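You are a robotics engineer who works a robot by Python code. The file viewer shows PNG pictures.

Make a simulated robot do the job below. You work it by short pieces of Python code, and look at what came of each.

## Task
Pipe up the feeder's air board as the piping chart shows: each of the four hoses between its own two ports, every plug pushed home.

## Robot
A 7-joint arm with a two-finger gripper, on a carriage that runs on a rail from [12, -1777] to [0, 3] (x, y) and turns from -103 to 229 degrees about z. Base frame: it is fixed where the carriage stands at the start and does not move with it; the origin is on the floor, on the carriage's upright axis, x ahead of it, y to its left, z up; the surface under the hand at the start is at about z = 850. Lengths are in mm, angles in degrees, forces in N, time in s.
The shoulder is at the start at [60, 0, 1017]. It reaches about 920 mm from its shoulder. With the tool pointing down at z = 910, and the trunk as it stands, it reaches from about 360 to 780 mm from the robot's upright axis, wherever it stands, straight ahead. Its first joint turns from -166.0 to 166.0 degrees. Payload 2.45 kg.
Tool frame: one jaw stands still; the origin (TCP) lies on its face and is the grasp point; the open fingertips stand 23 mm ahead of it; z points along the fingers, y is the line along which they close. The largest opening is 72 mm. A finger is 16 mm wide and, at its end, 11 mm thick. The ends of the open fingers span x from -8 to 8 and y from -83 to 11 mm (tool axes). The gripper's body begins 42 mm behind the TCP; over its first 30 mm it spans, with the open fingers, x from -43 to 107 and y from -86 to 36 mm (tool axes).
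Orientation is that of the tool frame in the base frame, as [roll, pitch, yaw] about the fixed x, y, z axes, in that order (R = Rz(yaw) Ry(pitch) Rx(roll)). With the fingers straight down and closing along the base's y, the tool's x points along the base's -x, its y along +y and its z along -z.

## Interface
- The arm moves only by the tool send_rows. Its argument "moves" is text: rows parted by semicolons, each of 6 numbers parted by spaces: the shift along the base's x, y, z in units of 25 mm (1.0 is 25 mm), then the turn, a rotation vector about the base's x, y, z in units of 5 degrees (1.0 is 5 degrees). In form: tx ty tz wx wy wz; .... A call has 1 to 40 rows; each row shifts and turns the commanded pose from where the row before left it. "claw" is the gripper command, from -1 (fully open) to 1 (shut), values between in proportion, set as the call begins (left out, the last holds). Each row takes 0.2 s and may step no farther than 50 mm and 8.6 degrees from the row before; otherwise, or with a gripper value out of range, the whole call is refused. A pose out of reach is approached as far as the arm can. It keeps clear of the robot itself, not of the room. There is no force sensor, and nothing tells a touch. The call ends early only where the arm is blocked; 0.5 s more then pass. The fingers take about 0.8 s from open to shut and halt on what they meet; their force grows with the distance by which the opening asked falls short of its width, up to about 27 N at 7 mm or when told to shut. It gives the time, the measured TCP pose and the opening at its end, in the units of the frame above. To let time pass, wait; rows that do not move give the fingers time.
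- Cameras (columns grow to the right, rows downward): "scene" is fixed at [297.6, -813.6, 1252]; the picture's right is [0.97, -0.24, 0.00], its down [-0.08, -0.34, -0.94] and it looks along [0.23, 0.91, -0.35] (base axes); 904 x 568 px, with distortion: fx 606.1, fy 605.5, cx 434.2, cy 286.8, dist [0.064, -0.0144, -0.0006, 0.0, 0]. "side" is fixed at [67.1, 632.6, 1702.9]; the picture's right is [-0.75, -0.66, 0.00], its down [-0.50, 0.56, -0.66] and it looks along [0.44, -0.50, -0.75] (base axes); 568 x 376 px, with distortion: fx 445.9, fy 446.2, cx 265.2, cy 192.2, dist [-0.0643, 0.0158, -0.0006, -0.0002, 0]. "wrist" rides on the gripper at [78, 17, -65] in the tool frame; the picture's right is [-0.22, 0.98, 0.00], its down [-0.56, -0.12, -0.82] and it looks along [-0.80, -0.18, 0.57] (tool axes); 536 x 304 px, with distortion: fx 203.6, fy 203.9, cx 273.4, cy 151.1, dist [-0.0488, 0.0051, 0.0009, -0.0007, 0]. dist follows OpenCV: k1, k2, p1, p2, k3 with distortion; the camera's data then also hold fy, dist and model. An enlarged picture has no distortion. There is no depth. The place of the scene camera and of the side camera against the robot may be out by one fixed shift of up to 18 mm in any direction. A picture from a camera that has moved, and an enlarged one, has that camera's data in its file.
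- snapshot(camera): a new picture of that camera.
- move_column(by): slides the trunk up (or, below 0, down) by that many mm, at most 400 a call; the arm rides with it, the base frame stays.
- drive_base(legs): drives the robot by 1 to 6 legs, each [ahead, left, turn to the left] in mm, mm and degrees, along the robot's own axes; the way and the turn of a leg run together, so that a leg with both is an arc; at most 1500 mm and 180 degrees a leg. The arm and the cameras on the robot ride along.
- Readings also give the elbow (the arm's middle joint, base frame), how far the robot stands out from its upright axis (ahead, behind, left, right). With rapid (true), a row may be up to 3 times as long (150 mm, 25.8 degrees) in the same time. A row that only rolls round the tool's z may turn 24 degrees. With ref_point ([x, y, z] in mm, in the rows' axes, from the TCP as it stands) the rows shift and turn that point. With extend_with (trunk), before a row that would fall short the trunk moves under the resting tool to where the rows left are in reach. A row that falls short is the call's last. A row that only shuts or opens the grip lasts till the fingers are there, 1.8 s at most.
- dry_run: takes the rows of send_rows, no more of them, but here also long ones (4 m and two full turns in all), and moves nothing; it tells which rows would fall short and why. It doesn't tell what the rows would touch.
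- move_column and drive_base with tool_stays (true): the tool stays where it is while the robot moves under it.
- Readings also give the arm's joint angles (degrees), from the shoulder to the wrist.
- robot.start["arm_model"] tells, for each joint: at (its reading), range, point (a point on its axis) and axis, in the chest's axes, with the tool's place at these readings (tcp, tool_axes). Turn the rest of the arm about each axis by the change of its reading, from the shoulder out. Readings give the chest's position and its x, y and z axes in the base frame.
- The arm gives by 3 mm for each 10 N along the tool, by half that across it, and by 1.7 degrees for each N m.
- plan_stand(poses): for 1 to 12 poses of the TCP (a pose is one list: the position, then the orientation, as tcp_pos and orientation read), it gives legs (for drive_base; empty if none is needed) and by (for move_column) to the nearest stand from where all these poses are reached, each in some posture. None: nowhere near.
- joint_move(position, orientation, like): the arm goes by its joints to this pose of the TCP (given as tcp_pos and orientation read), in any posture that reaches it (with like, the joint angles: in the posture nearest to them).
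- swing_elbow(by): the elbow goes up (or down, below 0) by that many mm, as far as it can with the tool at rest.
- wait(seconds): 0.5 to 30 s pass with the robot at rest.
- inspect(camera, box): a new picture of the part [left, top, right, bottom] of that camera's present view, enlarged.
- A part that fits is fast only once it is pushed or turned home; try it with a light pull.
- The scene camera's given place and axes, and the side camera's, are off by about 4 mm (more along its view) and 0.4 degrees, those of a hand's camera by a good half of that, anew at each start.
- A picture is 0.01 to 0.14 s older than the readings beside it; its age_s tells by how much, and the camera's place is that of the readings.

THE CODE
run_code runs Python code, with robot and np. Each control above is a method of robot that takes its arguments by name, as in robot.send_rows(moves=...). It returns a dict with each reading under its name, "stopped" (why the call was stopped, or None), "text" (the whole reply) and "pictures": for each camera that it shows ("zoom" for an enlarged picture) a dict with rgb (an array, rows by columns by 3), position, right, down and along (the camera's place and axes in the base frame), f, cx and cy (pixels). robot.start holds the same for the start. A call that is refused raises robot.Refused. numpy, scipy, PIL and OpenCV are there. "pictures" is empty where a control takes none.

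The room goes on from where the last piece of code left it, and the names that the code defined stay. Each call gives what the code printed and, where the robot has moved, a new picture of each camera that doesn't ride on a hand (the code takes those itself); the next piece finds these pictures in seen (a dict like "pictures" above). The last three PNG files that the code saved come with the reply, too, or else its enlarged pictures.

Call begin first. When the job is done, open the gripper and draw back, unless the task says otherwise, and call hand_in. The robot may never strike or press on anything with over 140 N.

Request:
begin()

```text
The code runs in /workdir/runs/start0.
clock: 0.0
tcp_pos: [542.7, -74.3, 1141.1]
orientation: [-179.9, 0.0, 179.9]
opening: 72.1
joint angles: [3.3, 19.1, -7.2, 89.4, -22.1, 85.0, -35.6]
elbow: [227.8, -15.1, 1386.9]
trunk travel left (down, up): [-500.0, 90.0]
robot x, y, heading: [-1.4, -1.1, -0.1]
stands out: [606.0, 228.0, 229.0, 1988.0]
chest position: [0.2, 0.3, 1016.8]
chest axes: [[1.0, 0.0, 0.0], [0.0, 1.0, 0.0], [0.0, 0.0, 1.0]]
at 0 s; pictures: scene, side
```

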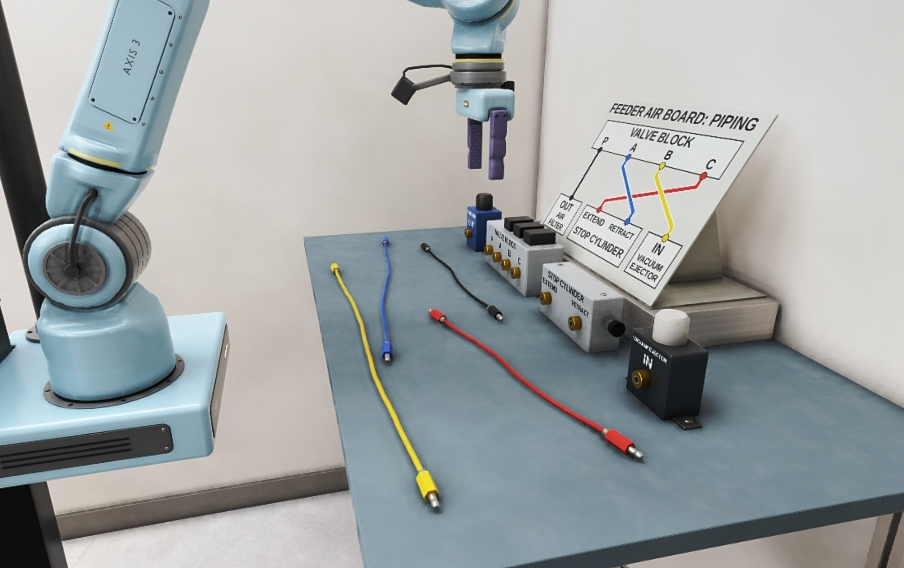

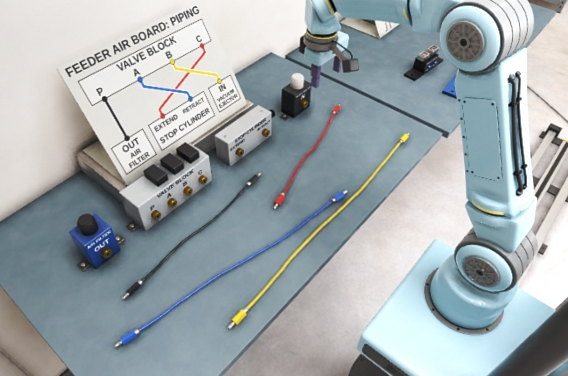

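```python
import pprint
s=robot.start
for k,v in s.items():
    if k!='pictures': print(k, v)
for k,v in s['pictures'].items():
    print(k,{a:(b if a!='rgb' else b.shape) for a,b in v.items()})
from PIL import Image
def save(p,name):
    Image.fromarray(p['rgb'] if isinstance(p,dict) else p).save(name)
r=robot.inspect(camera='scene',box=[540,90,790,320]); save(r['pictures']['zoom'],'a.png'); print(r['text'])
r=robot.inspect(camera='side',box=[50,0,330,280]); save(r['pictures']['zoom'],'b.png')
r=robot.snapshot(camera='wrist'); save(r['pictures']['wrist'],'c.png'); print(r['text'])
print({a:(b if a!='rgb' else b.shape) for a,b in r['pictures']['wrist'].items()})
```

```text
stopped None
text clock: 0.0
tcp_pos: [542.7, -74.3, 1141.1]
orientation: [-179.9, 0.0, 179.9]
opening: 72.1
joint angles: [3.3, 19.1, -7.2, 89.4, -22.1, 85.0, -35.6]
elbow: [227.8, -15.1, 1386.9]
trunk travel left (down, up): [-500.0, 90.0]
robot x, y, heading: [-1.4, -1.1, -0.1]
stands out: [606.0, 228.0, 229.0, 1988.0]
chest position: [0.2, 0.3, 1016.8]
chest axes: [[1.0, 0.0, 0.0], [0.0, 1.0, 0.0], [0.0, 0.0, 1.0]]
clock 0.0
tcp_pos [542.7, -74.3, 1141.1]
orientation [-179.9, 0.0, 179.9]
opening 72.1
joint angles [3.3, 19.1, -7.2, 89.4, -22.1, 85.0, -35.6]
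elbow [227.8, -15.1, 1386.9]
trunk travel left (down, up) [-500.0, 90.0]
robot x, y, heading [-1.4, -1.1, -0.1]
stands out [606.0, 228.0, 229.0, 1988.0]
chest position [0.2, 0.3, 1016.8]
chest axes [[1.0, 0.0, 0.0], [0.0, 1.0, 0.0], [0.0, 0.0, 1.0]]
arm_model {'at': [3.32, 19.14, -7.25, 89.4, -22.13, 85.01, -35.59], 'range': [[-164.0, 164.0], [-84.0, 118.0], [-147.0, 147.0], [2.0, 147.0], [-164.0, 164.0], [-164.0, 164.0], [-172.0, 172.0]], 'point': [[60.0, 0.0, -168.4], [60.0, 0.0, 0.0], [99.8, -2.3, 115.0], [228.4, -14.6, 371.0], [337.2, -34.0, 374.6], [542.5, -73.8, 305.1], [542.5, -73.8, 235.1]], 'axis': [[0.0, 0.0, -1.0], [0.058, 0.9983, 0.0], [0.3273, -0.019, 0.9447], [0.1765, 0.9834, -0.0414], [0.9317, -0.1805, -0.3154], [0.504, 0.7042, -0.5002], [0.0, 0.0, -1.0]], 'slides': [False, False, False, False, False, False, False], 'tcp': [542.5, -73.8, 123.5], 'tool_axes': [[-1.0, 0.0, 0.0], [0.0, 1.0, 0.0], [0.0, 0.0, -1.0]]}
scene {'position': array([ 297.6, -813.6, 1252. ]), 'right': array([ 0.9701, -0.2428,  0.    ]), 'down': array([-0.084 , -0.3357, -0.9382]), 'along': array([ 0.2278,  0.9101, -0.3461]), 'f': 606.1, 'cx': 434.2, 'cy': 286.8, 'fy': 605.5, 'dist': array([ 0.064 , -0.0144, -0.0006,  0.    ,  0.    ]), 'model': 'radial', 'age_s': 0.032, 'rgb': (568, 904, 3)}
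wrist {'position': array([ 464.3,  -56.2, 1205.9]), 'right': array([2.167e-01, 9.762e-01, 2.000e-04]), 'down': array([ 0.5614, -0.1249,  0.8181]), 'along': array([ 0.7986, -0.1773, -0.5752]), 'f': 203.6, 'cx': 273.4, 'cy': 151.1, 'fy': 203.9, 'dist': array([-0.0488,  0.0051,  0.0009, -0.0007,  0.    ]), 'model': 'radial', 'age_s': 0.044, 'rgb': (304, 536, 3)}
side {'position': array([  67.1,  632.6, 1702.9]), 'right': array([-0.7482, -0.6634,  0.    ]), 'down': array([-0.4962,  0.5597, -0.6637]), 'along': array([ 0.4403, -0.4966, -0.748 ]), 'f': 445.9, 'cx': 265.2, 'cy': 192.2, 'fy': 446.2, 'dist': array([-0.0643,  0.0158, -0.0006, -0.0002,  0.    ]), 'model': 'radial', 'age_s': 0.054, 'rgb': (376, 568, 3)}
2.50 times; it has an f, cx and cy of its own
taken
{'position': array([ 464.3,  -56.2, 1205.9]), 'right': array([2.167e-01, 9.762e-01, 2.000e-04]), 'down': array([ 0.5614, -0.1249,  0.8181]), 'along': array([ 0.7986, -0.1773, -0.5752]), 'f': 203.6, 'cx': 273.4, 'cy': 151.1, 'fy': 203.9, 'dist': array([-0.0488,  0.0051,  0.0009, -0.0007,  0.    ]), 'model': 'radial', 'age_s': 0.044, 'rgb': (304, 536, 3)}
at 0 s; pictures: a.png, b.png, c.png
```

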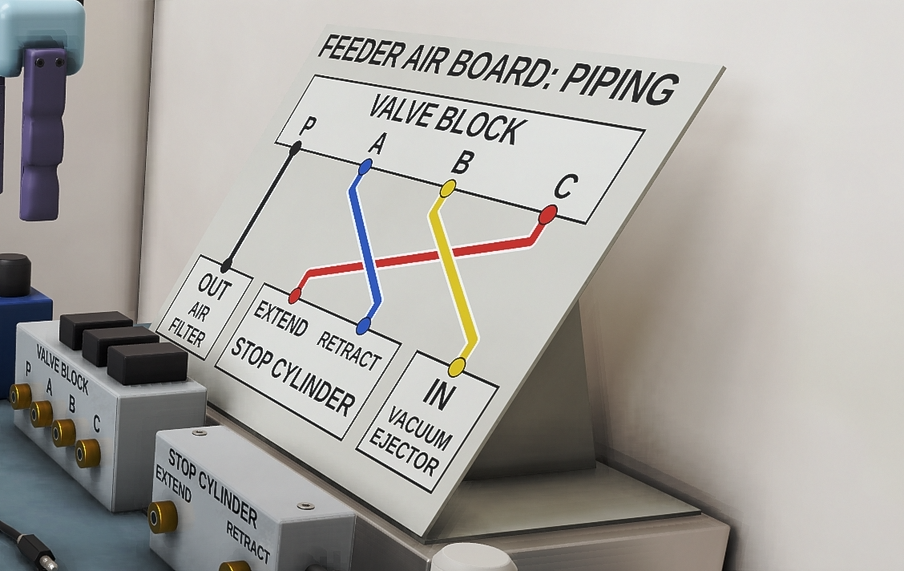

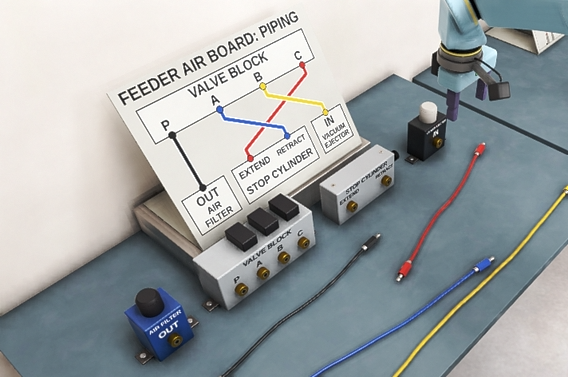

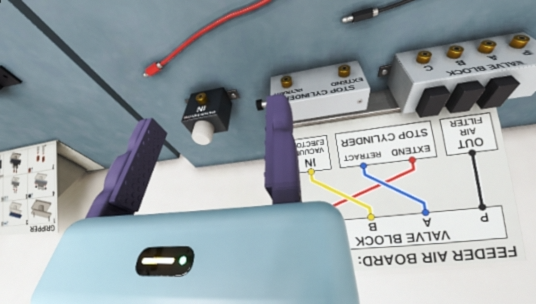

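```python
r=robot.inspect(camera='scene',box=[450,180,640,340]); save(r['pictures']['zoom'],'a.png'); print(r['text'])
r=robot.inspect(camera='scene',box=[570,330,730,480]); save(r['pictures']['zoom'],'b.png')
r=robot.inspect(camera='scene',box=[370,440,500,530]); save(r['pictures']['zoom'],'c.png'); print(r['text'])
print({a:(b if a!='rgb' else b.shape) for a,b in r['pictures']['zoom'].items()})
```

```text
3.57 times; it has an f, cx and cy of its own
6.45 times; it has an f, cx and cy of its own
{'position': array([ 297.6, -813.6, 1252. ]), 'right': array([ 0.9701, -0.2428,  0.    ]), 'down': array([-0.084 , -0.3357, -0.9382]), 'along': array([ 0.2278,  0.9101, -0.3461]), 'f': 3906.4, 'cx': 446.7, 'cy': -984.6, 'age_s': 0.032, 'rgb': (571, 904, 3)}
at 0 s; pictures: a.png, b.png, c.png
```

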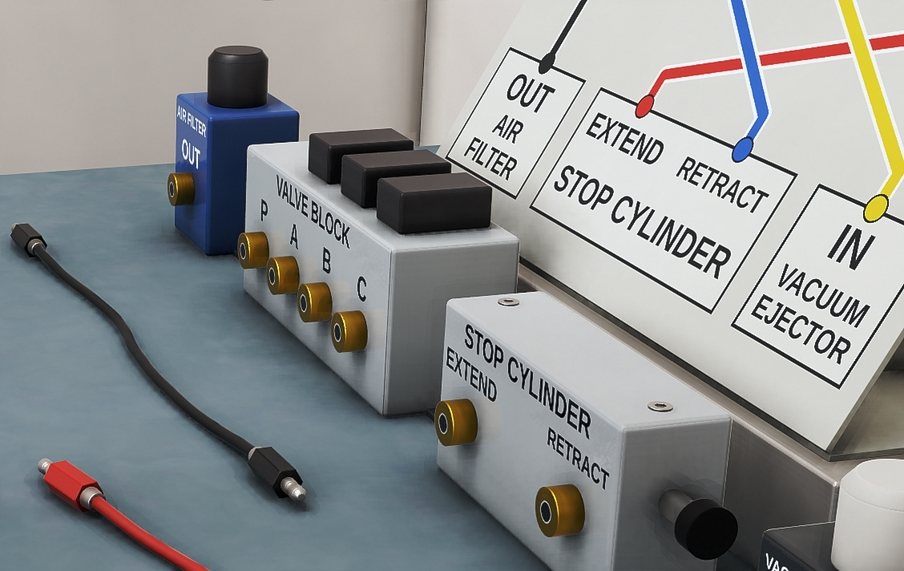

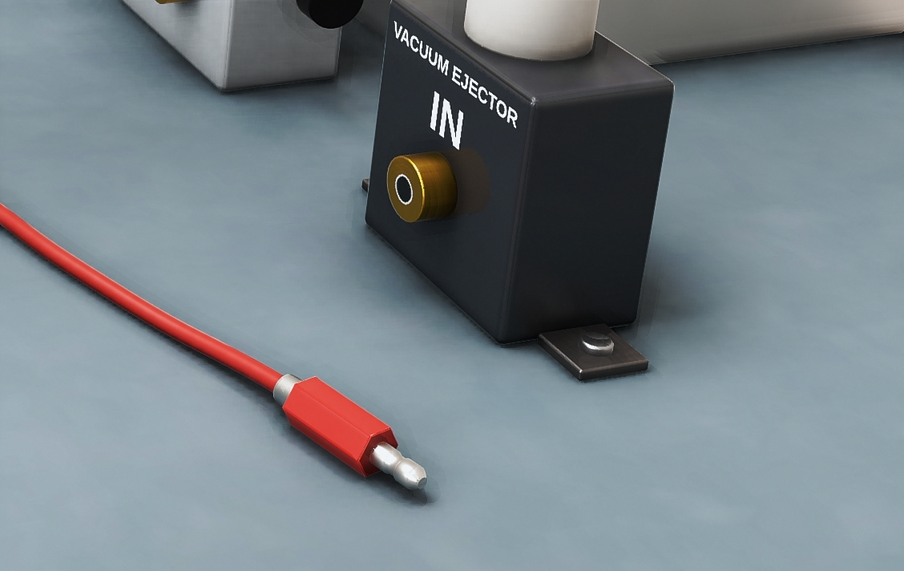

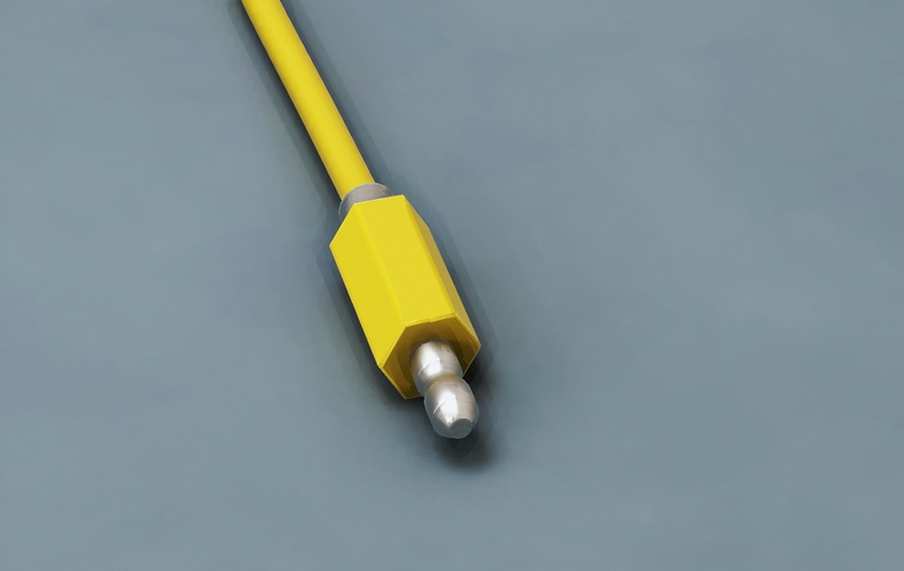

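```python
import cv2
from scipy.spatial.transform import Rotation as Rot
from scipy.optimize import least_squares
np.set_printoptions(precision=2,suppress=True,linewidth=150)
def camR(p): return np.array([p['right'],p['down'],p['along']],float)
def Kd(p):
    K=np.array([[p['f'],0,p['cx']],[0,p.get('fy',p['f']),p['cy']],[0,0,1.]])
    return K,np.array(p.get('dist',np.zeros(5)),float)
def ray(p,uv):
    K,d=Kd(p); n=cv2.undistortPoints(np.array([[uv]],float),K,d)[0,0]
    v=camR(p).T@np.array([n[0],n[1],1]); return np.array(p['position'],float),v/np.linalg.norm(v)
def proj(p,X):
    K,d=Kd(p); X=np.atleast_2d(np.array(X,float)); c=(X-p['position'])@camR(p).T
    return cv2.projectPoints(c,np.zeros(3),np.zeros(3),K,d)[0][:,0].squeeze()
def tri(rays):
    A=np.zeros((3,3));b=np.zeros(3)
    for o,v in rays:
        M=np.eye(3)-np.outer(v,v);A+=M;b+=M@o
    X=np.linalg.solve(A,b)
    return X,np.array([np.linalg.norm(np.cross(X-o,v)) for o,v in rays])
def onz(p,uv,z):
    o,v=ray(p,uv); return o+v*(z-o[2])/v[2]
P0=robot.start['pictures']; sc=P0['scene']; sd=P0['side']
pts={'OUT':((468,233),(107,254)),'P':((487,249),(157,216)),'A':((495,256),(173,203)),'B':((504,264),(189,191)),'C':((514,272),(204,179)),
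'EXT':((543,298),(240,152)),'RET':((572,323),(267,133)),'IN':((637,379),(305,104)),
'yel-':((427,486),(405,138)),'yel+':((335,268),(238,318)),'blu+':((385,241),(128,338)),'blu-':((388,352),(339,196)),
'blk+':((425,246),(133,289)),'blk-':((494,312),(253,180)),'red+':((437,316),(280,199)),'red-':((619,441),(336,109))}
for k,(a,b) in pts.items():
    print(k,*tri([ray(sc,a),ray(sd,b)]), onz(sc,a,857),onz(sd,b,857))
```

```text
OUT [690.82 456.73 889.04] [4.34 4.34] [732.43 578.71 857.  ] [709.73 450.73 857.  ]
P [688.45 315.9  892.6 ] [4.03 4.03] [733.66 436.16 857.  ] [710.48 303.33 857.  ]
A [688.81 265.58 893.48] [3. 3.] [733.46 381.39 857.  ] [712.9  250.17 857.  ]
B [688.82 214.24 893.25] [2.85 2.85] [732.95 323.55 857.  ] [712.91 196.71 857.  ]
C [689.43 163.02 894.37] [2.49 2.49] [734.42 269.65 857.  ] [714.92 142.48 857.  ]
EXT [689.5   32.37 893.58] [1.78 1.78] [732.38 121.52 857.  ] [715.3    6.28 857.  ]
RET [687.88 -72.83 893.59] [2.92 2.92] [732.46   6.87 857.  ] [ 712.12 -102.73  857.  ]
IN [ 688.62 -244.2   894.01] [2.09 2.09] [ 732.44 -183.1   857.  ] [ 714.32 -282.54  857.  ]
yel- [ 404.33 -340.94  866.09] [4.73 4.73] [ 411.87 -327.66  857.  ] [ 402.86 -349.91  857.  ]
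yel+ [382.02 365.18 861.35] [4.11 4.11] [387.19 382.68 857.  ] [379.25 364.07 857.  ]
blu+ [514.84 541.36 859.88] [3.73 3.73] [520.74 557.34 857.  ] [512.15 541.27 857.  ]
blu- [419.43 -39.43 862.65] [4.16 4.16] [425.62 -25.01 857.  ] [417.27 -42.86 857.  ]
blk+ [593.56 466.93 863.18] [3.71 3.71] [603.  493.8 857. ] [593.04 466.24 857.  ]
blk- [616.59  63.14 863.16] [3.13 3.13] [625.76  80.96 857.  ] [616.86  60.34 857.  ]
red+ [520.83  67.74 864.56] [2.35 2.35] [527.96  87.54 857.  ] [522.23  63.45 857.  ]
red- [ 625.15 -317.58  866.18] [2.41 2.41] [ 636.18 -304.02  857.  ] [ 628.36 -326.18  857.  ]
at 0 s; pictures: none, as the robot has not moved
```

```python
R0=np.diag([-1.,1,-1])
def Rt(h,t=0,roll=0): return (Rot.from_euler('z',h,degrees=True)*Rot.from_euler('y',-t,degrees=True)*Rot.from_euler('x',roll,degrees=True)).as_matrix()@R0
def rpy(R): return Rot.from_matrix(R).as_euler('xyz',degrees=True)
def Rof(o): return Rot.from_euler('xyz',o,degrees=True).as_matrix()
class S: pass
st=S(); st.p=np.array(s['tcp_pos']); st.R=Rof(s['orientation']); st.last=s
def mkrows(p0,Ra,p1,Rb,step=30,astep=6):
    d=np.array(p1,float)-p0; w=Rot.from_matrix(Rb@Ra.T).as_rotvec(degrees=True)
    n=int(max(1,np.ceil(np.linalg.norm(d)/step),np.ceil(np.linalg.norm(w)/astep)))
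    return [np.r_[d/n/25,w/n/5]]*n
def txt(rows): return '; '.join(' '.join('%.5f'%v for v in r) for r in rows)
def dry(p,R):
    r=robot.dry_run(moves=txt(mkrows(st.p,st.R,p,R,48,8)))
    return r['text']
for nm,p,h in [('OUT',(670,457,905),0),('P',(670,316,905),0),('IN',(670,-244,905),0),('blu+',(515,541,873),80),('blk+',(593,467,873),90),('yel+',(382,365,873),90),('yel-',(404,-341,873),-90),('blu-',(419,-39,873),-100),('red+',(520,68,873),110),('red-',(625,-317,873),-70)]:
    print(nm,dry(p,Rt(h,15)))
    print('   ',robot.plan_stand(poses=[list(p)+list(rpy(Rt(h,15)))])['text'])
```

```text
OUT every row is in reach
    legs: None
by: None
P every row is in reach
    legs: []
by: 0.0
IN every row is in reach
    legs: [[0.5, -70.1, 0.0]]
by: 0.0
blu+ every row is in reach
    legs: []
by: 0.0
blk+ every row is in reach
    legs: []
by: 0.0
yel+ every row is in reach
    legs: []
by: 0.0
yel- every row is in reach
    legs: []
by: 0.0
blu- every row is in reach
    legs: []
by: 0.0
red+ every row is in reach
    legs: []
by: 0.0
red- every row is in reach
    legs: [[0.4, -68.7, 0.0]]
by: 0.0
at 0 s; pictures: scene, side
```

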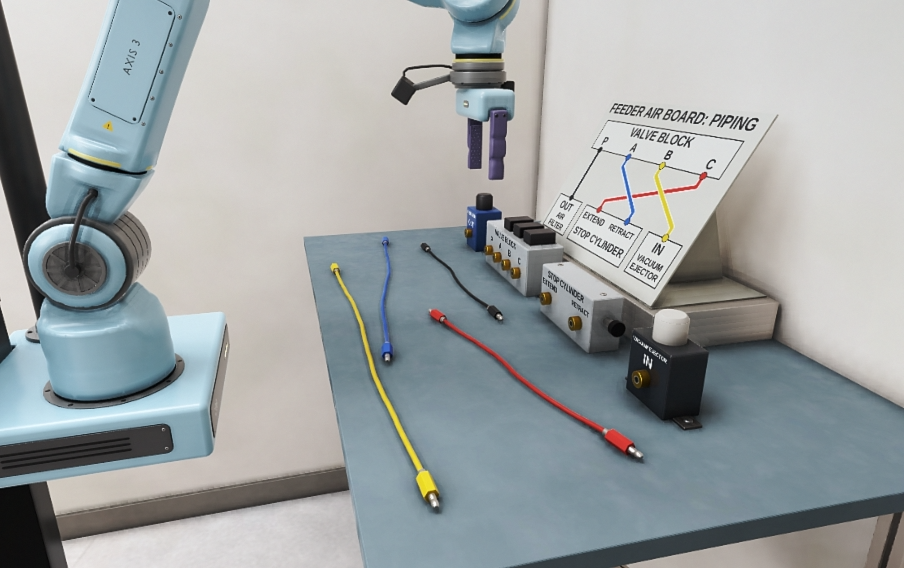

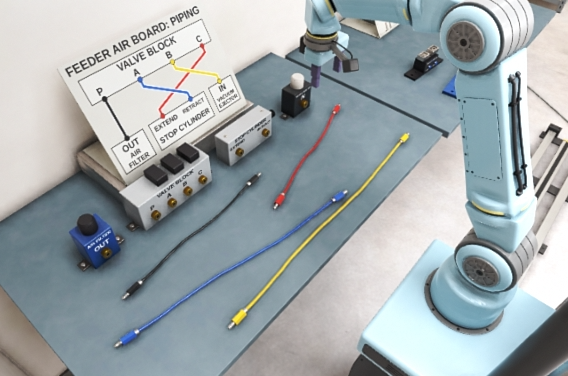

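```python
def show(r):
    print('t',r['clock'],'tcp',r['tcp_pos'],'ori',r['orientation'],'open',r['opening'],'J',r['joint angles'],'stop',r['stopped'],'err',np.array(r['tcp_pos'])-st.p, 'aerr',Rot.from_matrix(Rof(r['orientation'])@st.R.T).as_rotvec(degrees=True))
def go(p=None,R=None,step=30,astep=6,claw=None,quiet=False,hold=0):
    p=st.p.copy() if p is None else np.array(p,float); R=st.R if R is None else R
    rows=mkrows(st.p,st.R,p,R,step,astep)+[np.zeros(6)]*hold
    for i in range(0,len(rows),40):
        kw={} if claw is None else {'claw':claw}
        r=robot.send_rows(moves=txt(rows[i:i+40]),**kw)
        st.last=r
        if r['stopped']:
            print('STOPPED',r['text']); st.p=np.array(r['tcp_pos']); st.R=Rof(r['orientation']); raise RuntimeError('stopped')
    st.p=p; st.R=R
    if not quiet: show(r)
    return r
def rel(d,**k): return go(st.p+np.array(d,float),**k)
def snap(c): return robot.snapshot(camera=c)['pictures'][c]
def zoom(c,box): return robot.inspect(camera=c,box=[int(round(b)) for b in box])['pictures']['zoom']
r=go([600,-150,980],Rt(0,15))
print(r['text'], r['pictures'].keys())
w=snap('wrist'); save(w,'a.png')
```

```text
t 1.9 tcp [600.1, -148.0, 979.8] ori [179.9, 14.9, -179.9] open 72.1 J [14.6, 32.0, -3.2, 99.6, 0.7, 40.2, -35.9] stop None err [ 0.1  2.  -0.2] aerr [0.1  0.1  0.13]
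clock: 1.9
tcp_pos: [600.1, -148.0, 979.8]
orientation: [179.9, 14.9, -179.9]
opening: 72.1
joint angles: [14.6, 32.0, -3.2, 99.6, 0.7, 40.2, -35.9]
elbow: [296.7, -63.8, 1342.2]
joints allow a turn about the tool's z of: [310.0, -180.0]
trunk travel left (down, up): [-500.0, 90.0]
robot x, y, heading: [-1.4, -1.1, -0.1]
stands out: [629.0, 228.0, 229.0, 1988.0]
chest position: [0.2, 0.3, 1016.8]
chest axes: [[1.0, 0.0, 0.0], [0.0, 1.0, 0.0], [0.0, 0.0, 1.0]] dict_keys([])
at 2 s; pictures: scene, side, a.png
```

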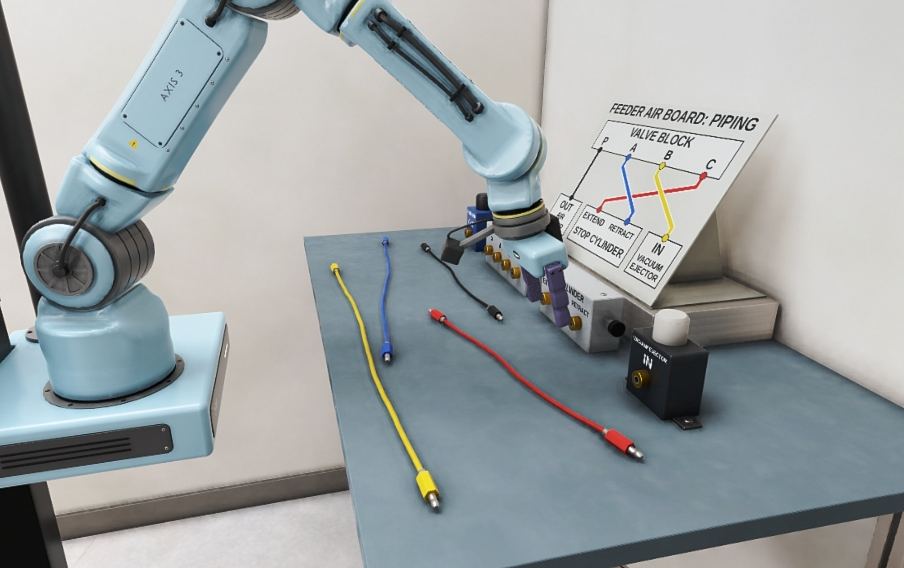

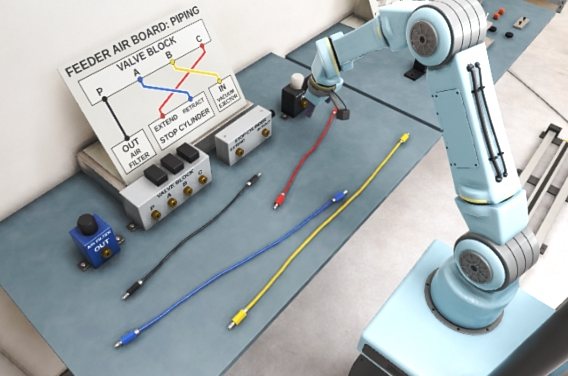

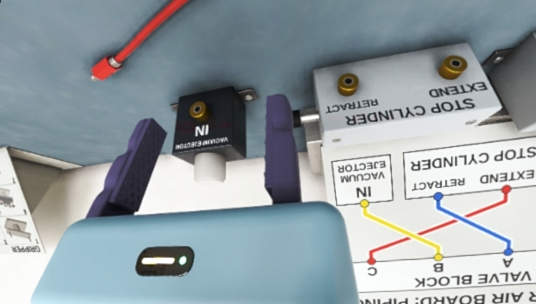

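```python
ports={'OUT':[690.8,456.7,889],'P':[688.5,315.9,892],'A':[688.8,265.6,892],'B':[688.8,214.2,892],'C':[689,163,892],'EXT':[689,32.4,892],'RET':[688,-72.8,892],'IN':[688.6,-244.2,892]}
ports={k:np.array(v,float) for k,v in ports.items()}
SZ={'wrist':(536,304),'scene':(904,568),'side':(568,376)}
def zat(c,X,mag=6,base=None):
    base=base or (snap(c) if c=='wrist' else P0[c])
    u,v=proj(base,X); W,H=SZ[c]; w,h=W/mag/2,H/mag/2
    u=np.clip(u,w,W-w); v=np.clip(v,h,H-h)
    return zoom(c,[u-w,v-h,u+w,v+h])
zs=[zat('wrist',ports[k],base=w) for k in ['IN','RET','EXT']]
for z in zs: print({a:(b if a!='rgb' else b.shape) for a,b in z.items()})
save(np.vstack([z['rgb'] for z in zs]),'a.png')
for z,k in zip(zs,['IN','RET','EXT']): print(proj(z,ports[k]))
r=robot.wait(seconds=0.5); show(r)
```

```text
{'position': array([ 507.5, -132.3, 1020.8]), 'right': array([0.21, 0.98, 0.06]), 'down': array([ 0.33, -0.13,  0.93]), 'along': array([ 0.92, -0.17, -0.35]), 'f': 1192.4, 'cx': 678.0, 'cy': 394.7, 'age_s': 0.043, 'rgb': (306, 536, 3)}
{'position': array([ 507.5, -132.3, 1020.8]), 'right': array([0.21, 0.98, 0.06]), 'down': array([ 0.33, -0.13,  0.93]), 'along': array([ 0.92, -0.17, -0.35]), 'f': 1169.2, 'cx': -251.8, 'cy': 553.6, 'age_s': 0.043, 'rgb': (306, 536, 3)}
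{'position': array([ 507.5, -132.3, 1020.8]), 'right': array([0.21, 0.98, 0.06]), 'down': array([ 0.33, -0.13,  0.93]), 'along': array([ 0.92, -0.17, -0.35]), 'f': 1033.6, 'cx': -818.5, 'cy': 613.4, 'age_s': 0.043, 'rgb': (306, 536, 3)}
[269.7  156.62]
[260.82 157.42]
[258.   156.76]
t 2.4 tcp [599.8, -147.8, 980.1] ori [180.0, 15.0, -179.9] open 72.1 J [14.5, 31.9, -3.3, 99.7, 0.6, 40.1, -35.9] stop None err [-0.2  2.2  0.1] aerr [0.  0.  0.1]
at 2 s; pictures: scene, side, a.png
```

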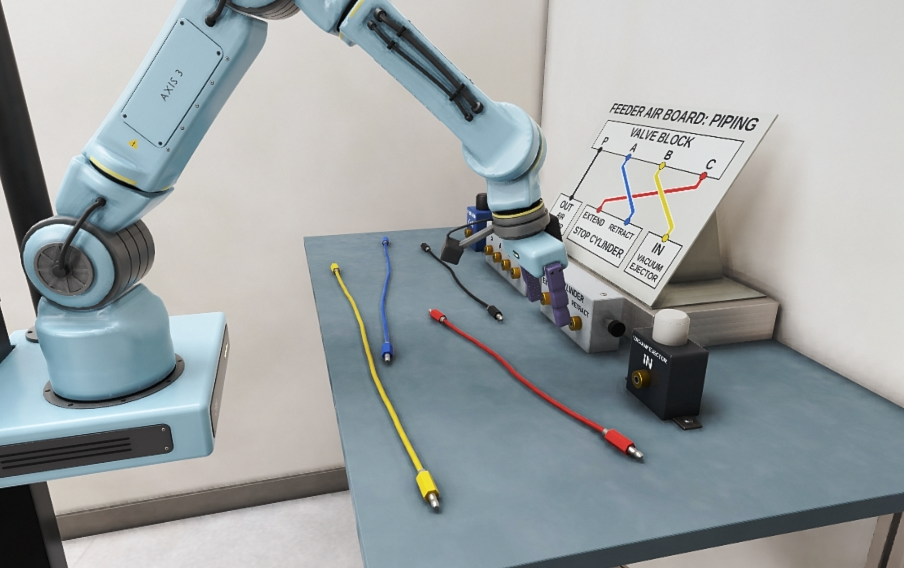

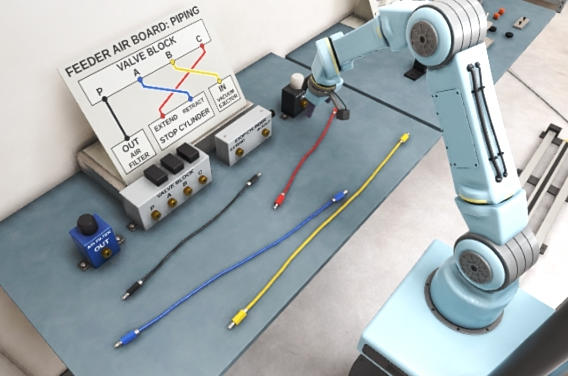

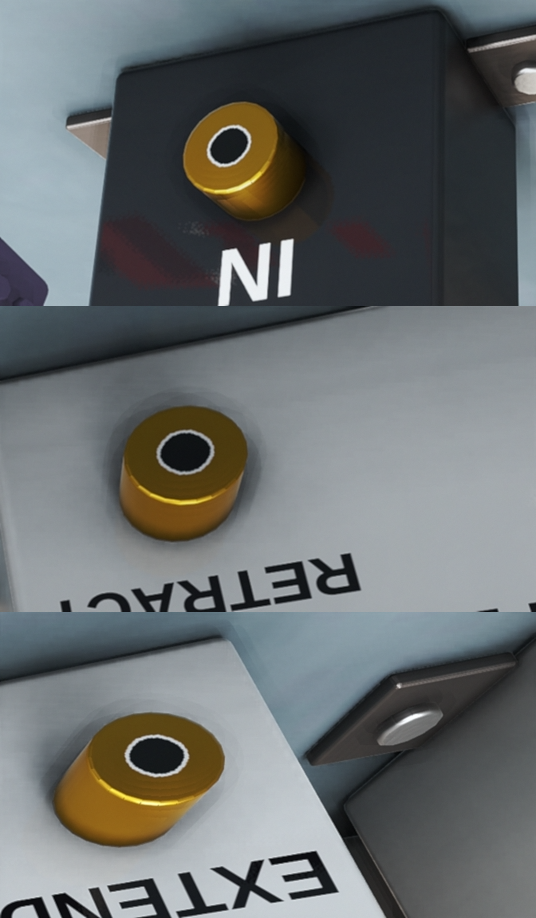

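```python
from scipy import ndimage as ndi
def findport(z,X,dbg=None):
    hsv=cv2.cvtColor(z['rgb'],cv2.COLOR_RGB2HSV)
    m=((hsv[...,0]>12)&(hsv[...,0]<32)&(hsv[...,1]>115)&(hsv[...,2]>35))
    m=ndi.binary_opening(m,iterations=1)
    holes=ndi.binary_fill_holes(m)&~m
    lab,n=ndi.label(holes); pu=proj(z,X); best=None
    dist=np.linalg.norm(X-z['position']); rp=z['f']*4.5/dist
    for i in range(1,n+1):
        h=lab==i; a=h.sum()
        if a<0.15*np.pi*rp**2 or a>4*np.pi*rp**2: continue
        if (hsv[...,2][h]<60).mean()<0.25: continue
        c=max(cv2.findContours(h.astype(np.uint8),cv2.RETR_EXTERNAL,cv2.CHAIN_APPROX_NONE)[0],key=len)
        if len(c)<8: continue
        e=cv2.fitEllipse(c); ea=np.pi*(e[1][0]+1)*(e[1][1]+1)/4
        if abs(ea/a-1)>0.15: continue
        d=np.linalg.norm(np.array(e[0])-pu)
        if best is None or d<best[0]: best=(d,np.array(e[0]),e)
    if best is None or best[0]*dist/z['f']>22: return None
    return best[1],best[2]
obs=[]
def survey(keys=None):
    w=snap('wrist'); r=st.last
    out=[]
    for k in keys or ports:
        X=ports[k]; c=(X-w['position'])@camR(w).T
        if c[2]<40 or np.linalg.norm(c)>380 or abs(c[0]/c[2])>1.25 or abs(c[1]/c[2])>0.72: continue
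        z=zat('wrist',X,base=w); f=findport(z,X)
        if f is None: out.append(k+':x'); continue
        obs.append(dict(k=k,cam='wrist',z={a:b for a,b in z.items() if a!='rgb'},uv=f[0],e=f[1],tcp=np.array(r['tcp_pos']),ori=r['orientation'],cmd=(st.p.copy(),st.R.copy()),t=r['clock']))
        out.append(k)
    print(out); return w
survey()
for p,R in [([620,-230,940],Rt(0,15)),([620,-120,940],Rt(-25,15)),([610,-40,940],Rt(0,15)),([620,60,960],Rt(20,5)),([610,130,940],Rt(0,15))]:
    go(p,R,hold=1); w=survey()
save(w,'a.png')
```

```text
['EXT:x', 'RET', 'IN']
t 3.7 tcp [619.9, -229.1, 938.0] ori [180.0, 14.9, -179.9] open 72.1 J [23.5, 40.6, -1.0, 90.9, 1.3, 41.2, -43.9] stop None err [-0.1  0.9 -2. ] aerr [-0.   0.1  0.1]
['RET:x', 'IN']
t 5.2 tcp [619.4, -119.4, 940.8] ori [180.0, 15.1, 155.1] open 72.1 J [-1.1, 37.6, -17.3, 99.2, 4.8, 35.0, -6.6] stop None err [-0.6  0.6  0.8] aerr [-0.04 -0.09  0.1 ]
['RET', 'IN']
t 6.7 tcp [609.7, -39.5, 939.3] ori [179.9, 15.0, -179.7] open 72.1 J [0.4, 34.4, -5.8, 104.0, 2.1, 31.3, -21.3] stop None err [-0.3  0.5 -0.7] aerr [0.1  0.   0.33]
['EXT', 'RET', 'IN']
t 8.0 tcp [619.0, 61.5, 959.1] ori [-179.8, 5.0, -159.7] open 72.1 J [-7.5, 36.9, -2.4, 93.0, -10.5, 52.8, -30.9] stop None err [-1.   1.5 -0.9] aerr [-0.19 -0.07  0.28]
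['P:x', 'A', 'B', 'C', 'EXT', 'RET']
t 9.3 tcp [609.3, 131.4, 939.8] ori [-179.9, 15.1, 180.0] open 72.1 J [-22.6, 36.3, -11.4, 100.6, -2.5, 33.7, 0.6] stop None err [-0.7  1.4 -0.2] aerr [-0.1  -0.1  -0.03]
['P:x', 'A:x', 'B', 'C', 'EXT', 'RET']
at 9 s; pictures: scene, side, a.png
```

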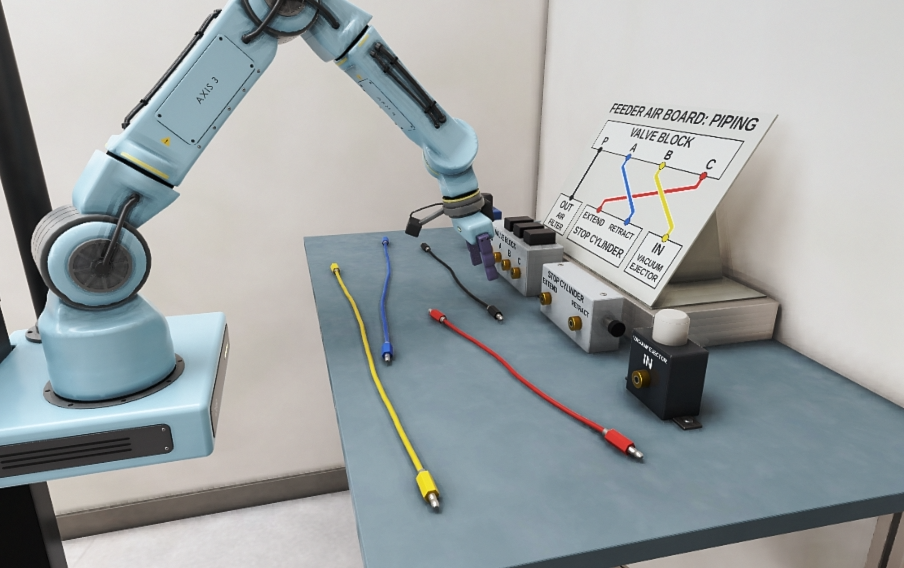

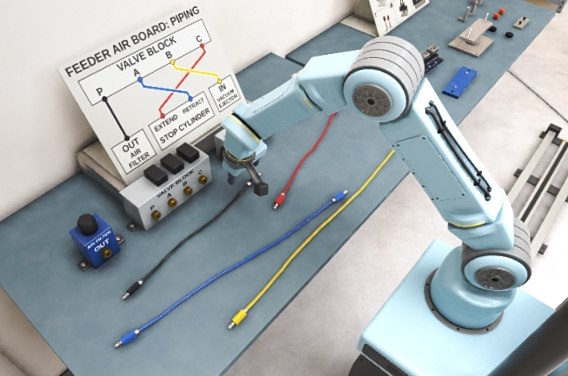

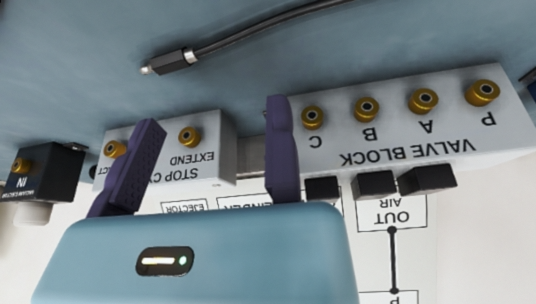

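```python
for p,R in [([630,200,930],Rt(-20,15)),([630,245,925],Rt(0,15)),([620,290,960],Rt(25,5)),([625,350,935],Rt(0,15)),([630,400,935],Rt(25,15)),([625,440,930],Rt(0,15)),([600,430,960],Rt(-20,15))]:
    go(p,R,hold=1); w=survey()
save(w,'a.png')
for cam in ['scene','side']:
    for k,X in ports.items():
        z=zat(cam,X); f=findport(z,X)
        print(cam,k,None if f is None else f[0])
        if f is not None: obs.append(dict(k=k,cam=cam,z={a:b for a,b in z.items() if a!='rgb'},uv=f[0],e=f[1]))
```

```text
t 10.8 tcp [629.1, 199.2, 930.4] ori [180.0, 15.0, 160.5] open 72.1 J [-36.4, 44.0, -22.3, 89.6, -2.1, 43.5, 23.0] stop None err [-0.9 -0.8  0.4] aerr [ 0.  -0.   0.5]
['P:x', 'A', 'B', 'C:x', 'EXT', 'RET:x']
t 12.1 tcp [630.3, 245.0, 923.9] ori [-179.8, 15.0, 180.0] open 72.1 J [-33.9, 44.5, -14.2, 87.2, -4.7, 41.5, 9.7] stop None err [ 0.3  0.  -1.1] aerr [-0.19  0.   -0.05]
['P', 'A:x', 'B', 'C', 'EXT']
t 13.5 tcp [620.1, 289.7, 960.7] ori [179.9, 5.0, -154.8] open 72.1 J [-29.6, 45.7, -3.9, 75.1, -14.0, 63.5, -17.1] stop None err [ 0.1 -0.3  0.7] aerr [0.09 0.04 0.21]
['OUT', 'P:x', 'A', 'B', 'C']
t 15.2 tcp [624.3, 349.7, 935.3] ori [179.9, 14.7, 179.9] open 72.1 J [-43.0, 50.2, -16.8, 73.7, -6.9, 52.5, 15.3] stop None err [-0.7 -0.3  0.3] aerr [ 0.1   0.3  -0.07]
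['OUT', 'P', 'A', 'B:x', 'C']
t 16.7 tcp [630.3, 399.7, 935.7] ori [179.8, 15.1, -155.0] open 72.1 J [-39.1, 53.1, -6.8, 65.8, -10.5, 54.3, -6.0] stop None err [ 0.3 -0.3  0.7] aerr [ 0.22 -0.01  0.05]
['OUT', 'P', 'A']
t 18.1 tcp [624.3, 440.0, 930.6] ori [179.8, 15.1, 179.9] open 72.1 J [-47.6, 59.3, -17.6, 54.9, -10.8, 64.8, 19.1] stop None err [-0.7  0.   0.6] aerr [ 0.19 -0.1  -0.05]
['OUT:x', 'P:x', 'A', 'B', 'C']
t 19.3 tcp [598.8, 430.6, 960.7] ori [179.6, 15.2, 160.1] open 72.1 J [-52.7, 56.2, -24.8, 58.2, -10.9, 70.8, 36.1] stop None err [-1.2  0.6  0.7] aerr [ 0.29 -0.32  0.2 ]
['OUT', 'P', 'A', 'B', 'C:x']
scene OUT None
scene P None
scene A None
scene B [453.53 282.56]
scene C [451.04 280.79]
scene EXT [456.07 280.64]
scene RET [456.41 273.67]
scene IN [459.68 272.99]
side OUT [298.08 196.91]
side P None
side A None
side B None
side C None
side EXT [294.97 195.95]
side RET [288.01 195.45]
side IN [290.46 193.14]
at 19 s; pictures: scene, side, a.png
```

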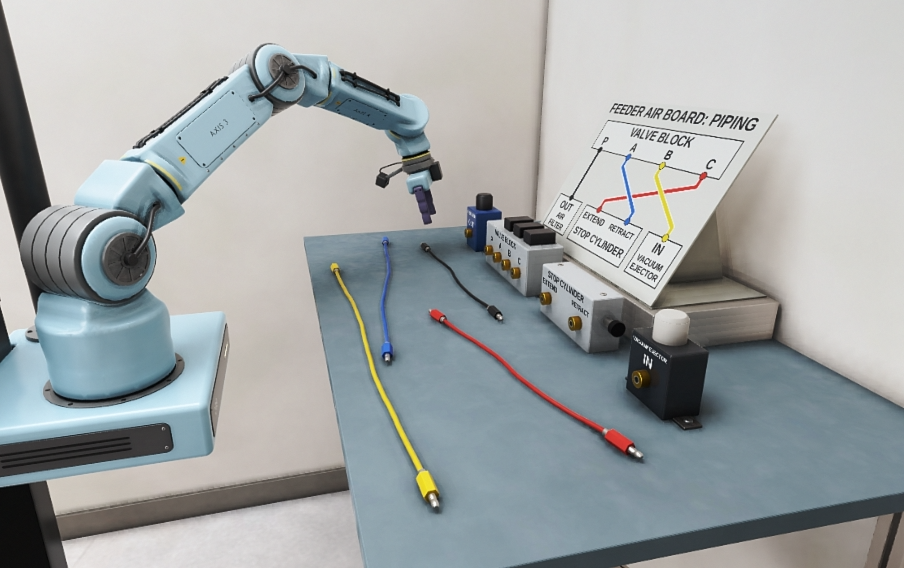

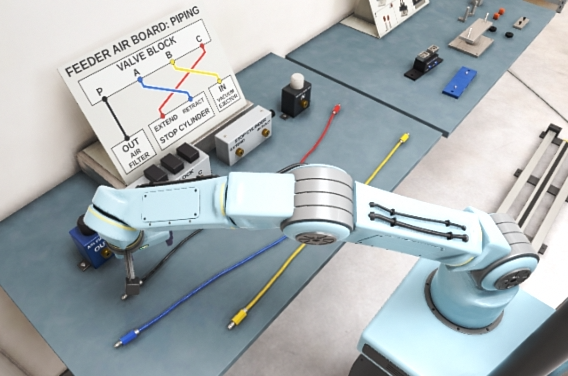

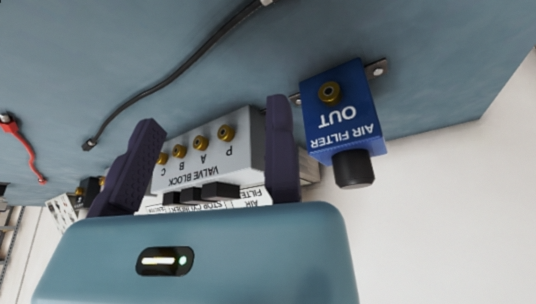

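```python
def corr(z,d):
    z=dict(z); R=camR(z); z['position']=np.array(z['position'])+R.T@d[:3]
    R2=Rot.from_rotvec(d[3:6],degrees=True).as_matrix()@R
    z['right'],z['down'],z['along']=R2; return z
def pj(z,X):
    c=camR(z)@(X-z['position']); return np.array([z['f']*c[0]/c[2]+z['cx'],z['f']*c[1]/c[2]+z['cy']])
def bundle(verbose=True):
    keys=list(ports); ts=sorted({o['t'] for o in obs if o['cam']=='wrist'})
    def unp(x): return {k:x[3*i:3*i+3] for i,k in enumerate(keys)},{'wrist':x[24:30],'scene':x[30:36],'side':x[36:42]},{t:x[42+6*i:48+6*i] for i,t in enumerate(ts)}
    def res(x,raw=False):
        Pp,C,T=unp(x); out=[]
        for o in obs:
            d=C[o['cam']]+(T[o['t']] if o['cam']=='wrist' else 0)
            z=corr(o['z'],d); e=pj(z,Pp[o['k']])-o['uv']
            out.append(e*np.linalg.norm(Pp[o['k']]-z['position'])/z['f'] if raw else e/0.8)
        if raw: return out
        out+= [C['wrist']/[2.5,2.5,2.5,.3,.3,.3],C['scene']/[12,12,12,.4,.4,.4],C['side']/[12,12,12,.4,.4,.4]]+[T[t]/[.3,.3,.3,.08,.08,.08] for t in ts]
        return np.concatenate(out)
    x0=np.r_[np.concatenate([ports[k] for k in keys]),np.zeros(18+6*len(ts))]
    f=least_squares(res,x0,loss='soft_l1'); Pp,C,T=unp(f.x)
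    cov=np.sqrt(np.diag(np.linalg.inv(f.jac.T@f.jac)))
    if verbose:
        for i,k in enumerate(keys): print(k,Pp[k],cov[3*i:3*i+3])
        for i,k in enumerate(C): print(k,C[k],cov[24+6*i:30+6*i])
        for t in ts: print(t,T[t])
        print(' '.join('%s/%s:%.2f'%(o['cam'][:2],o['k'],np.linalg.norm(e)) for o,e in zip(obs,res(f.x,True))))
    return Pp,C
Pp,CAL=bundle()
```

```text
OUT [686.51 445.02 886.1 ] [0.7  0.75 2.29]
P [687.78 305.39 885.8 ] [0.61 0.73 2.27]
A [688.1  255.51 885.77] [0.58 0.72 2.26]
B [688.44 205.62 885.71] [0.59 0.73 2.26]
C [688.78 155.76 885.68] [0.59 0.74 2.25]
EXT [689.92  22.97 885.51] [0.67 0.74 2.25]
RET [690.75 -81.03 885.43] [0.77 0.74 2.24]
IN [ 692.29 -254.46  885.25] [1.   0.89 2.27]
wrist [ 1.5  -1.25 -2.21  0.09 -0.12 -0.18] [0.74 2.04 1.09 0.13 0.07 0.06]
scene [  2.71  10.5  -17.12  -0.01   0.09  -0.01] [5.55 5.14 7.65 0.22 0.25 0.36]
side [ 0.13 -2.4  19.1  -0.16 -0.07  0.1 ] [5.46 6.02 2.89 0.29 0.27 0.19]
1.9 [-0.03  0.77 -0.15  0.14  0.02  0.01]
3.7 [ 0.34 -0.6  -0.03 -0.12 -0.07 -0.01]
5.2 [-0.96 -0.11  0.83 -0.03  0.06  0.01]
6.7 [ 0.1   0.13 -0.1   0.03  0.    0.01]
8.0 [-0.04 -0.28  0.35 -0.05  0.01  0.03]
9.3 [ 0.03  0.2  -0.27  0.04  0.   -0.01]
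10.8 [ 0.12  0.43  0.03  0.08 -0.03 -0.  ]
12.1 [ 0.24 -0.04  0.08 -0.01 -0.07 -0.04]
13.5 [-0.02  0.1  -0.45  0.01 -0.02  0.04]
15.2 [ 0.09  0.28  0.2   0.08 -0.05  0.05]
16.7 [-0.46 -0.12  0.16 -0.    0.08 -0.11]
18.1 [-0.11 -0.28 -0.05 -0.08  0.02 -0.04]
19.3 [ 0.01 -0.27 -0.27 -0.05  0.03  0.02]
wr/RET:0.08 wr/IN:0.12 wr/IN:0.07 wr/RET:0.09 wr/IN:0.09 wr/EXT:0.03 wr/RET:0.03 wr/IN:0.07 wr/A:0.03 wr/B:0.07 wr/C:0.07 wr/EXT:0.03 wr/RET:0.05 wr/B:0.07 wr/C:0.01 wr/EXT:0.06 wr/RET:0.01 wr/A:0.02 wr/B:0.01 wr/EXT:0.03 wr/P:0.03 wr/B:0.02 wr/C:0.03 wr/EXT:0.02 wr/OUT:0.09 wr/A:0.03 wr/B:0.02 wr/C:0.02 wr/OUT:0.02 wr/P:0.02 wr/A:0.02 wr/C:0.09 wr/OUT:0.09 wr/P:0.03 wr/A:0.05 wr/A:0.10 wr/B:0.04 wr/C:0.06 wr/OUT:0.08 wr/P:0.04 wr/A:0.03 wr/B:0.12 sc/B:0.05 sc/C:0.07 sc/EXT:0.05 sc/RET:0.02 sc/IN:0.02 si/OUT:0.03 si/EXT:0.09 si/RET:0.13 si/IN:0.12
at 19 s; pictures: none, as the robot has not moved
```

```python
ports.update({k:v.copy() for k,v in Pp.items()})
_snap,_zoom=snap,zoom
def snap(c): return corr(_snap(c),CAL[c])
def zoom(c,box): return corr(_zoom(c,box),CAL[c])
PF={c:corr(P0[c],CAL[c]) for c in ['scene','side']}
def zat(c,X,mag=6,base=None):
    base=base or (snap(c) if c=='wrist' else PF[c])
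    u,v=proj(base,X); W,H=SZ[c]; w,h=W/mag/2,H/mag/2
    u=np.clip(u,w,W-w); v=np.clip(v,h,H-h)
    return zoom(c,[u-w,v-h,u+w,v+h])
for k,(a,b) in pts.items():
    print(k,*tri([ray(PF['scene'],a),ray(PF['side'],b)]))
print(dry([680,445,903],Rt(0,12)))
go([590,440,960],Rt(45,12)); go([570,440,920],Rt(95,12),hold=1)
w=snap('wrist'); save(w,'a.png')
z1=zat('wrist',[590,456,857],4,w); save(z1,'b.png')
```

```text
OUT [691.41 445.53 884.71] [1.46 1.46]
P [689.95 305.91 887.62] [1.15 1.15]
A [690.63 255.92 888.25] [0.12 0.12]
B [690.99 204.85 887.76] [0.04 0.04]
C [691.95 153.86 888.63] [0.39 0.39]
EXT [692.96  23.49 887.12] [1.12 1.12]
RET [692.14 -81.76 886.52] [0.02 0.02]
IN [ 694.24 -253.85  885.87] [0.81 0.81]
yel- [ 408.42 -352.06  857.45] [0.84 0.84]
yel+ [383.62 354.14 856.79] [1.27 1.27]
blu+ [515.4  528.95 856.21] [0.54 0.54]
blu- [422.43 -48.92 855.88] [1.12 1.12]
blk+ [594.28 455.45 859.05] [0.01 0.01]
blk- [619.65  54.02 856.83] [0.48 0.48]
red+ [523.6   58.59 858.38] [2.01 2.01]
red- [ 630.87 -327.97  857.39] [1.17 1.17]
would fall short: row 3 (row 3: the arm is stretched; short by 3.0 mm and 1.0 degrees; the last pose is in reach with the trunk moved by 50.0 mm; with extend_with the robot looks for a place from which the rows are in reach)
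t 22.0 tcp [590.5, 441.0, 958.9] ori [179.8, 11.7, -135.0] open 72.1 J [-39.4, 51.7, -0.2, 63.3, -15.0, 62.4, -23.4] stop None err [ 0.5  1.  -1.1] aerr [-0.07  0.35  0.04]
t 24.3 tcp [570.5, 440.0, 920.3] ori [179.9, 12.1, -85.1] open 72.1 J [-30.0, 55.3, 16.9, 65.2, -21.8, 63.3, -70.7] stop None err [0.5 0.  0.3] aerr [ 0.09  0.11 -0.08]
at 24 s; pictures: scene, side, a.png, b.png
```

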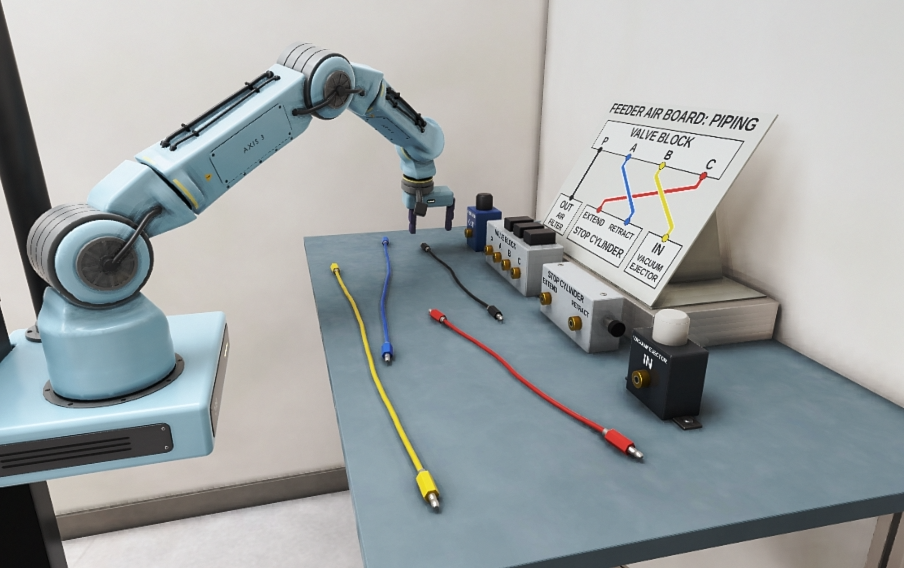

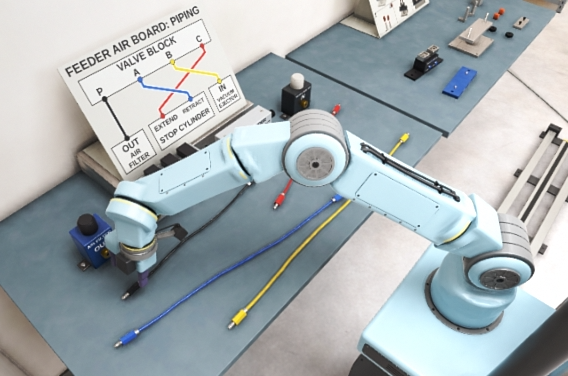

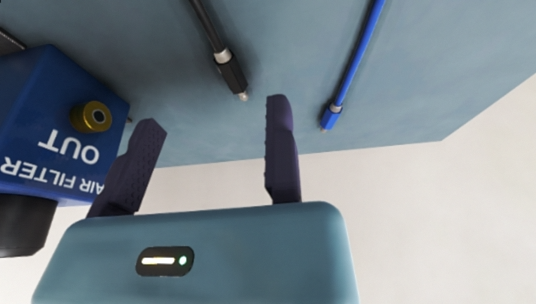

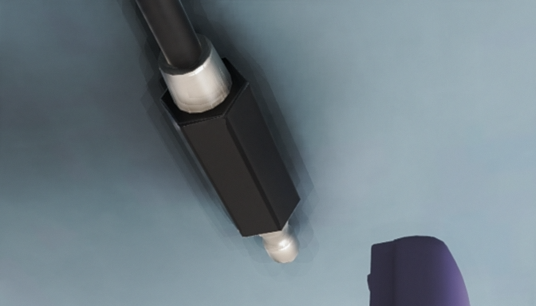

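```python
go([625,470,915],Rt(125,12),claw=0,hold=2)
w=snap('wrist'); save(w,'a.png')
z2=zat('wrist',[594,456,857],4,w)
def up(z,k=2,grid=50):
    im=cv2.resize(z['rgb'] if isinstance(z,dict) else z,None,fx=k,fy=k,interpolation=cv2.INTER_CUBIC)
    return im
def gam(im,g=0.6): return (255*(im/255.)**g).astype(np.uint8)
save(gam(up(z1)),'b.png'); save(gam(up(z2)),'c.png')
```

```text
t 26.1 tcp [621.9, 469.3, 915.1] ori [179.9, 11.9, -55.9] open 36.2 J [-35.4, 79.0, 17.0, 11.4, -39.4, 108.2, -120.0] stop None err [-3.1 -0.7  0.1] aerr [-0.14  0.02 -0.88]
at 26 s; pictures: scene, side, a.png, b.png, c.png
```

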